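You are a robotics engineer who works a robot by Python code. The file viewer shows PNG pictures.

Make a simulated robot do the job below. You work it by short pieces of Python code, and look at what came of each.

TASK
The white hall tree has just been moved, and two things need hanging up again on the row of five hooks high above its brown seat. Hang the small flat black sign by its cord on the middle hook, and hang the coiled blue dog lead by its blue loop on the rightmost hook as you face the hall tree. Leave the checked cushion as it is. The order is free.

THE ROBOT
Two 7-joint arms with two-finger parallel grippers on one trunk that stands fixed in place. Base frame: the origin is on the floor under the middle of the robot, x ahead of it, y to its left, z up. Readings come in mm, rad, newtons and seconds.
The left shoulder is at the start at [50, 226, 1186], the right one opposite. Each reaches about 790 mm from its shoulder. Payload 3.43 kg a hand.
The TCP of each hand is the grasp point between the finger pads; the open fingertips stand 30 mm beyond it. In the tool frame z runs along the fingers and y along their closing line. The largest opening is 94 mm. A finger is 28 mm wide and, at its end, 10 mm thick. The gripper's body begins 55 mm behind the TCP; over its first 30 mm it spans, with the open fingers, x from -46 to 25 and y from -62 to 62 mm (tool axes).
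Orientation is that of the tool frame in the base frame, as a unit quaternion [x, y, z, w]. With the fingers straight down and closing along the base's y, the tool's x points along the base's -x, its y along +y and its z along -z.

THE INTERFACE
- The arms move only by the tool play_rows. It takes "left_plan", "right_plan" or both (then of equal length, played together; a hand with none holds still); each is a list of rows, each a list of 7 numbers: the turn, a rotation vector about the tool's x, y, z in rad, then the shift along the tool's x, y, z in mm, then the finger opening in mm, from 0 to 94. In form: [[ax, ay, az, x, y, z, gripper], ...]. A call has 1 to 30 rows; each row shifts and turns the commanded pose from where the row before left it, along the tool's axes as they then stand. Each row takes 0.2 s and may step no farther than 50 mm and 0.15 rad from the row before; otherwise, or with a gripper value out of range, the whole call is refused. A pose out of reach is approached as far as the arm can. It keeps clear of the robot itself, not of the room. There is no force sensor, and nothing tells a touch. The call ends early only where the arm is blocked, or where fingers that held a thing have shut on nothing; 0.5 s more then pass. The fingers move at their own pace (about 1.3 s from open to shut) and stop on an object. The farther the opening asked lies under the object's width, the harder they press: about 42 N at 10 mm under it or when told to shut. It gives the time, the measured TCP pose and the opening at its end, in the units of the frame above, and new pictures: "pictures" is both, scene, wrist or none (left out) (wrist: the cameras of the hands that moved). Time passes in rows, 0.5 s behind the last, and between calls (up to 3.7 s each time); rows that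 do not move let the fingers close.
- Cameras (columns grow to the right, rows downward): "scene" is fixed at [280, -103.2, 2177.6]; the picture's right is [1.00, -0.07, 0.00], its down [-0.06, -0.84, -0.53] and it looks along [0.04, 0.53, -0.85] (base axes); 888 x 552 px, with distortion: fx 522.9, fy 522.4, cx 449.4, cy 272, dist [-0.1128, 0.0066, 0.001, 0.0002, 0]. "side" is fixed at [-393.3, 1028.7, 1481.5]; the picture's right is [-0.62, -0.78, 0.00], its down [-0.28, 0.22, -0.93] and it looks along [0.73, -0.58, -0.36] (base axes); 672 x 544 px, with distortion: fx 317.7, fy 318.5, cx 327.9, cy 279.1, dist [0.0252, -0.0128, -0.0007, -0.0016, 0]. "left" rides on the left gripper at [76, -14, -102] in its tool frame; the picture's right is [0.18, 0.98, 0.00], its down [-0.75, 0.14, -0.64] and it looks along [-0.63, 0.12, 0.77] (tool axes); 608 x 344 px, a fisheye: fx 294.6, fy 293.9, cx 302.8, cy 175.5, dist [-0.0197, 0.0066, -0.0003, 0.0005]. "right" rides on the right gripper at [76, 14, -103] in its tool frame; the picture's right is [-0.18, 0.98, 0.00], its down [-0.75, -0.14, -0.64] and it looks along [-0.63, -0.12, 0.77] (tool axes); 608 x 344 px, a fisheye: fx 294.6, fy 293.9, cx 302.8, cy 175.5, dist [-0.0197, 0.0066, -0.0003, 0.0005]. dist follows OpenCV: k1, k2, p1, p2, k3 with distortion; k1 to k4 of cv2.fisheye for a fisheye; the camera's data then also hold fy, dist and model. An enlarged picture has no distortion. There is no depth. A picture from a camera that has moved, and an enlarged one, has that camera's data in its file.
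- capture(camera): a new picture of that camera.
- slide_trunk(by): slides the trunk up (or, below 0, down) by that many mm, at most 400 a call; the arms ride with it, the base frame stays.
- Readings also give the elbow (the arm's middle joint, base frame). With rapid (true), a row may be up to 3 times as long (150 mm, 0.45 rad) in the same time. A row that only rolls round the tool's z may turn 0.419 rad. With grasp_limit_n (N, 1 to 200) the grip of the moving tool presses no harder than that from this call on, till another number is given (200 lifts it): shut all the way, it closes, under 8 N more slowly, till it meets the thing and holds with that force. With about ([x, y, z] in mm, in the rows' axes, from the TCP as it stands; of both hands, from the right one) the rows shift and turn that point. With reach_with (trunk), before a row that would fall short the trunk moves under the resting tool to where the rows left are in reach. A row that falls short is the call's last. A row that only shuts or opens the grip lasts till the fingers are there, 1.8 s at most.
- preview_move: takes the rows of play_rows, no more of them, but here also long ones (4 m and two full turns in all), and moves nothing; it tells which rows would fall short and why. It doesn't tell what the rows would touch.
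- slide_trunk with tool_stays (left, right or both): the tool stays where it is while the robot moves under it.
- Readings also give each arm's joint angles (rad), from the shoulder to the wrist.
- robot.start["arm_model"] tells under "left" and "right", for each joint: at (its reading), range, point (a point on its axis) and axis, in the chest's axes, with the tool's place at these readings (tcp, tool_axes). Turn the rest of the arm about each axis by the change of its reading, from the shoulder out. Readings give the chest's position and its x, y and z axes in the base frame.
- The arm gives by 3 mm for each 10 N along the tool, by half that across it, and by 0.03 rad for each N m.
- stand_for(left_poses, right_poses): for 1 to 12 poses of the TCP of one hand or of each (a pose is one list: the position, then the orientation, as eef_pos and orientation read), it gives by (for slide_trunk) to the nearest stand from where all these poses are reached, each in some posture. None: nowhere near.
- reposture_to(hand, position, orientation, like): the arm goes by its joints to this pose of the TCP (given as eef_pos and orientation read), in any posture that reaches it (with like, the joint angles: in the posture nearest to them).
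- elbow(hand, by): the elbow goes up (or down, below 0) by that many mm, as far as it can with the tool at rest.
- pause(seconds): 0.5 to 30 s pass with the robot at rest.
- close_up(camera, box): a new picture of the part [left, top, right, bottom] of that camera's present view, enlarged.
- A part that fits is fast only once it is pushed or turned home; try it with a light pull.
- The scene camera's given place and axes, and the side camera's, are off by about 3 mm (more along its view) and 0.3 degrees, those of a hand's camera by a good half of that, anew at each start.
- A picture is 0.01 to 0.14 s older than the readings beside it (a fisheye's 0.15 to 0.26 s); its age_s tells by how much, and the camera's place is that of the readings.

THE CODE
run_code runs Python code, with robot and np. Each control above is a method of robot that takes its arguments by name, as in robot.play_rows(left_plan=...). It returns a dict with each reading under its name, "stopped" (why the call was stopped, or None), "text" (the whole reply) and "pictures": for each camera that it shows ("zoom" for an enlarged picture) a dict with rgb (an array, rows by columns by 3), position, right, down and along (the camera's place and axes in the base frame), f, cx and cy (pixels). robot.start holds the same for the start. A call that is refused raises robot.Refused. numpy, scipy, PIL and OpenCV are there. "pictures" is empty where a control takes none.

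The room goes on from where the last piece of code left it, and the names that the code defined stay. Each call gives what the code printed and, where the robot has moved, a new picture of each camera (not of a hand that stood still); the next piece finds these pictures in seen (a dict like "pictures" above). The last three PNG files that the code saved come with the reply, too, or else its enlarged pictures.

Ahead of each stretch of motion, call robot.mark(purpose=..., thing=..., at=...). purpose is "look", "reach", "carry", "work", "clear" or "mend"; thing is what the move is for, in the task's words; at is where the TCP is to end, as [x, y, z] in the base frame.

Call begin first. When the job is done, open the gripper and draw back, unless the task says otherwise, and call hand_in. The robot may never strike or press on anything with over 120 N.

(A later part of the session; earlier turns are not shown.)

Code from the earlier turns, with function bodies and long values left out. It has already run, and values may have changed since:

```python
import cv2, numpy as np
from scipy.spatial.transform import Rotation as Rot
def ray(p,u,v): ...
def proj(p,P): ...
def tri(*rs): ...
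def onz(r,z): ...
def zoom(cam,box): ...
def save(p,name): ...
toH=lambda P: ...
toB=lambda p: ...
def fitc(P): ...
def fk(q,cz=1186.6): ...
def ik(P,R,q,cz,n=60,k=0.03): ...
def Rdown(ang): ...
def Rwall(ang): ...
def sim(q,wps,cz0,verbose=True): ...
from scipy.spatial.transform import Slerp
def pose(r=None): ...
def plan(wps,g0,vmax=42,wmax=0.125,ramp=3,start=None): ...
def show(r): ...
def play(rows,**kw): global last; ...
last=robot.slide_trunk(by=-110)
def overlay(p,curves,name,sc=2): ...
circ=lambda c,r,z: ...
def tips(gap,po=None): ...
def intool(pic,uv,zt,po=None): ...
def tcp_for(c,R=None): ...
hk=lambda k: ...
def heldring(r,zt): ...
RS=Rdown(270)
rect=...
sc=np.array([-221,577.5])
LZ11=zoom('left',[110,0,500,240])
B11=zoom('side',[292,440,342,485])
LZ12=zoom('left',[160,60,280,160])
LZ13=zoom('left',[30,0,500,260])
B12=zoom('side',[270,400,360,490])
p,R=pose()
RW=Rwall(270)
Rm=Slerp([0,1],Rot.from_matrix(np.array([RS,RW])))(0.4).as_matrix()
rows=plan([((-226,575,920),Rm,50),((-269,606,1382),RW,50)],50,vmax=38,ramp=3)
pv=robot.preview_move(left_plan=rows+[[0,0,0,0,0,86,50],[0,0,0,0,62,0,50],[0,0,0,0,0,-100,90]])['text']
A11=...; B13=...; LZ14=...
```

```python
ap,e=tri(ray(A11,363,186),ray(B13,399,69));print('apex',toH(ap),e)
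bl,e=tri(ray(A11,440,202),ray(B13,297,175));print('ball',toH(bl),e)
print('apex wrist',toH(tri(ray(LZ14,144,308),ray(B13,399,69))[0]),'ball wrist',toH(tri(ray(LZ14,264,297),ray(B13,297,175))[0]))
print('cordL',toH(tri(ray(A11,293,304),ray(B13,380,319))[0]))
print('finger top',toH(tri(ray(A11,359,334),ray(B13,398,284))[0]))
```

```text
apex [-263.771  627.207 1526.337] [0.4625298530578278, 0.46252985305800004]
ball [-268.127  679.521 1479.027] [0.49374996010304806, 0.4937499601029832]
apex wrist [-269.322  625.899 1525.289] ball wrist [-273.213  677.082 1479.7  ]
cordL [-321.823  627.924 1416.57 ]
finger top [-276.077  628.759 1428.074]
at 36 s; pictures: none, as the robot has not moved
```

```python
h=toH(pose()[0]);u=h[0]-4.3
end=(u,h[1]+89,h[2]-60.5)
robot.mark(purpose='carry',thing='small flat black sign',at=toB(end).tolist())
rows=plan([((u,h[1]+32,h[2]),RW,50),((u,h[1]+70,h[2]),RW,50),((u,h[1]+86,h[2]-16),RW,50),(end,RW,50)],50,vmax=16,ramp=2)
pv=robot.preview_move(left_plan=rows)['text'];print(len(rows),pv)
if 'every row' in pv:
    play(rows)
    LZ15=zoom('left',[0,30,260,260]);A12=zoom('scene',[385,85,505,215]);B14=zoom('side',[205,135,315,255])
    save(LZ15,'o1.png');save(A12,'o2.png');save(B14,'o3.png')
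```

```text
11 every row is in reach
t 38.5 stopped None TCP hall [-272.183  693.06  1320.6  ] gap 69.2 
q [1.237, 2.011, -0.543, 1.724, -2.175, 0.923, -0.902] elbow [-397.498  316.883 1130.5  ] chest [0.2, -0.2, 1075.7]
[[ 1.     0.004 -0.001]
 [ 0.001 -0.002  1.   ]
 [ 0.004 -1.    -0.002]]
at 38 s; pictures: scene, left, side, o1.png, o2.png, o3.png
```

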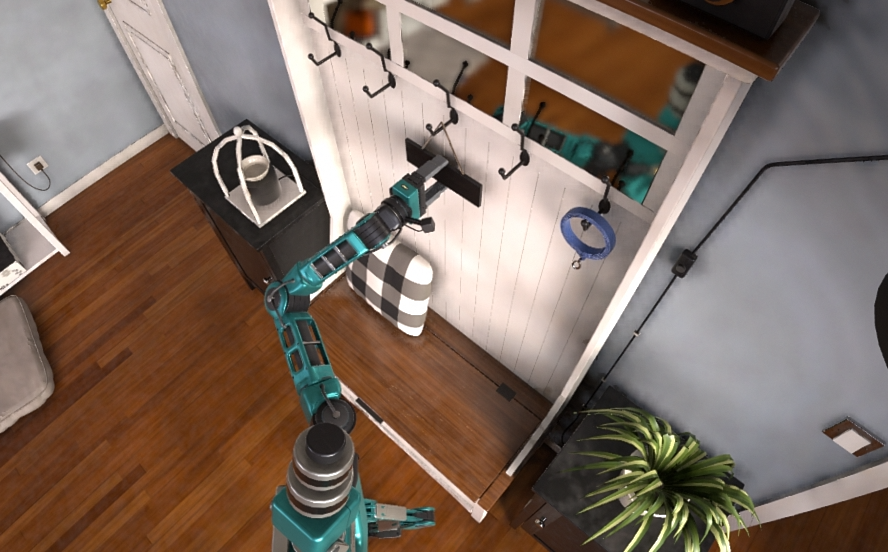

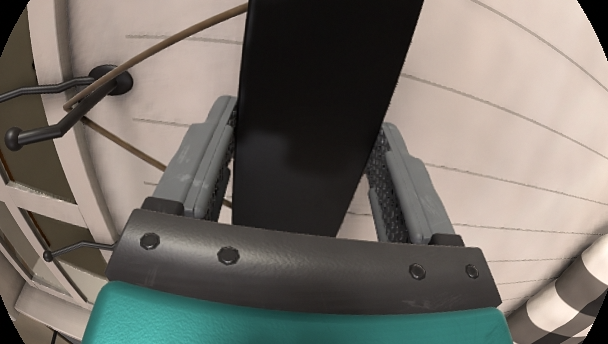

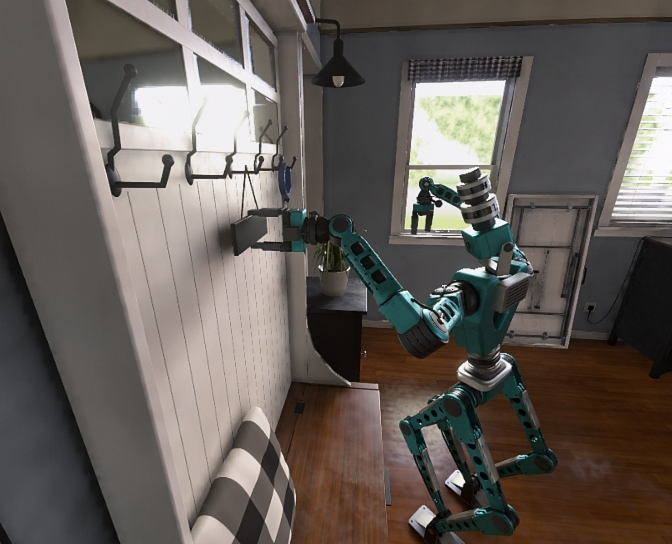

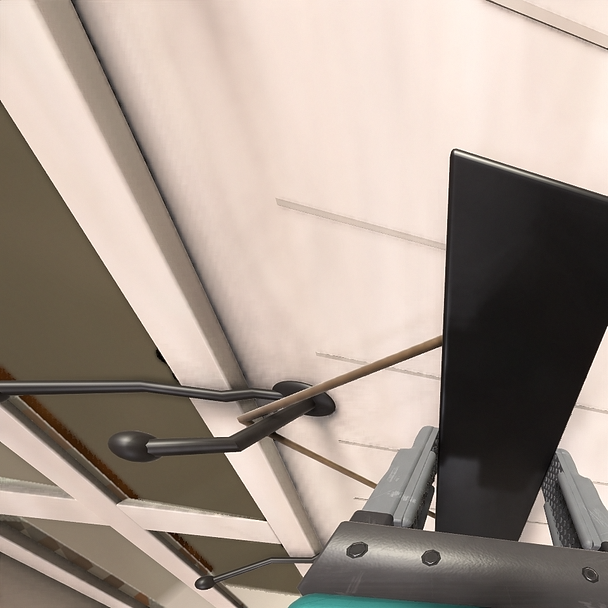

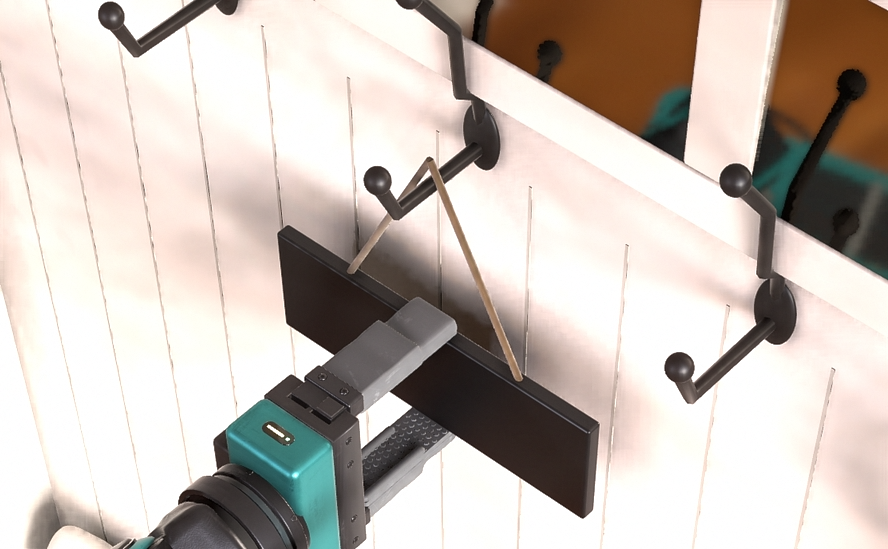

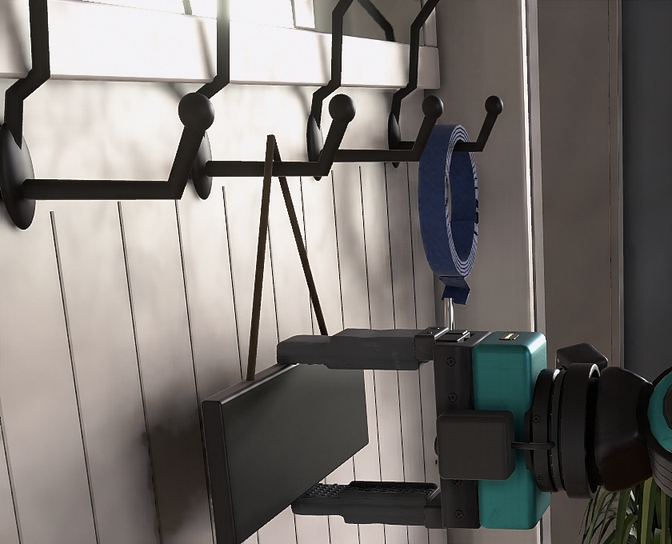

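```python
p,R=pose();h=toH(p);end=(h[0],h[1]-125,h[2])
robot.mark(purpose='clear',thing='small flat black sign',at=toB(end).tolist())
rows=[[0,0,0,0,0,0,92]]+plan([(end,R,92)],92,vmax=32,ramp=3)
pv=robot.preview_move(left_plan=rows)['text'];print(len(rows),pv)
if 'every row' in pv:
    play(rows)
    A13=zoom('scene',[330,70,650,350]);B15=zoom('side',[195,125,335,275])
    save(A13,'o2.png');save(B15,'o3.png')
```

```text
8 every row is in reach
t 40.9 stopped None TCP hall [-272.965  567.475 1318.5  ] gap 92.3 
q [1.438, 2.297, -0.55, 2.075, -1.977, 1.056, -0.845] elbow [-423.552  226.583 1118.1  ] chest [0.2, -0.3, 1075.7]
[[ 1.     0.004 -0.001]
 [ 0.001 -0.002  1.   ]
 [ 0.004 -1.    -0.002]]
at 41 s; pictures: scene, left, side, o2.png, o3.png
```

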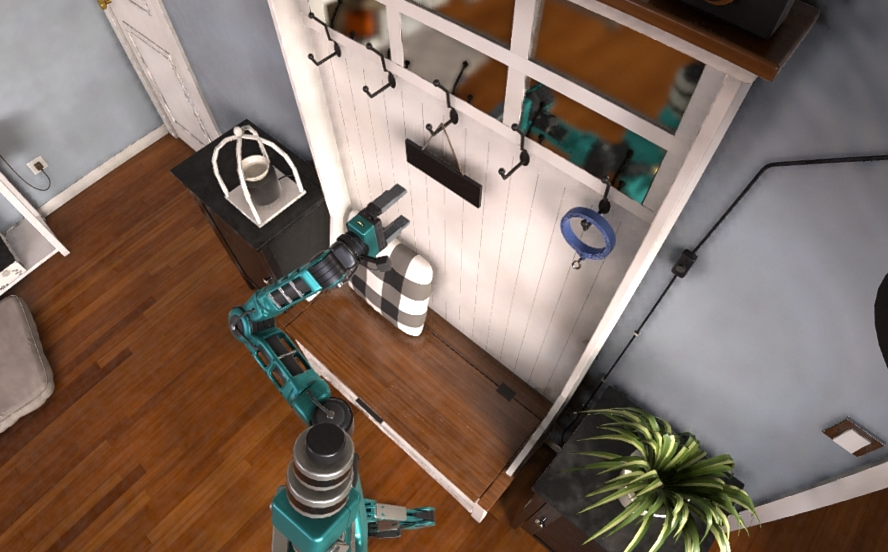

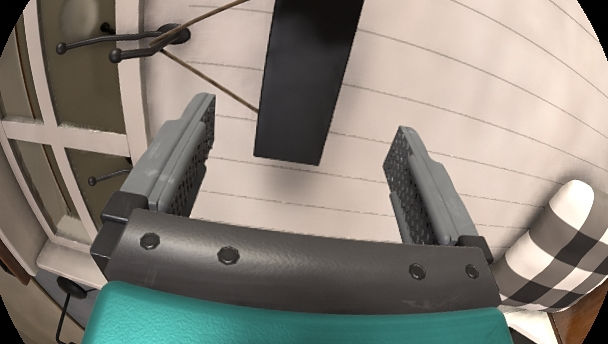

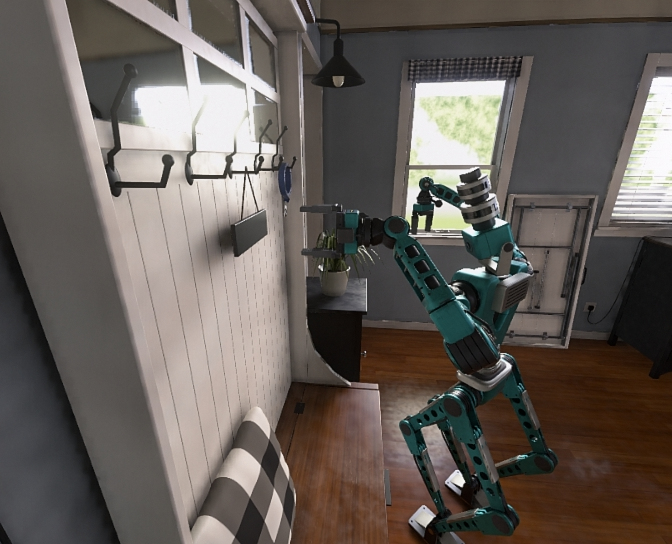

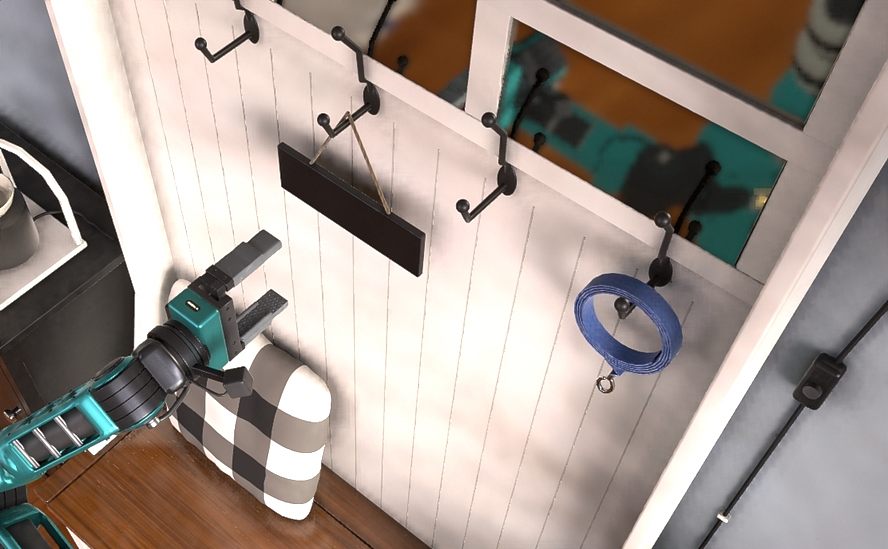

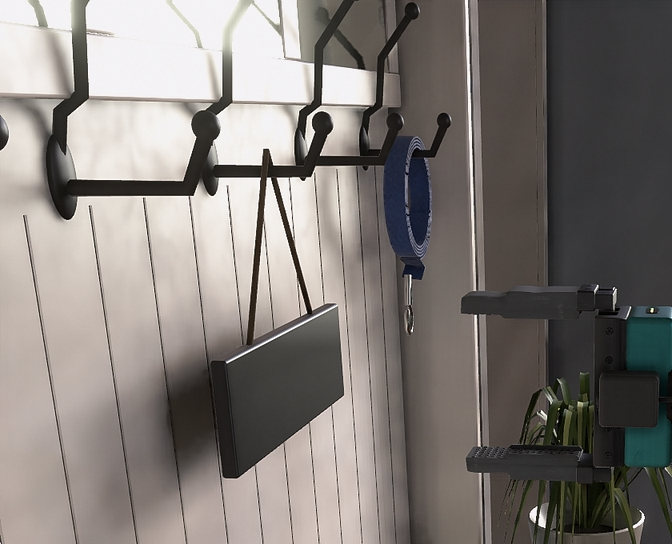

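Request:
hand_in()

```text
Handed in.
```

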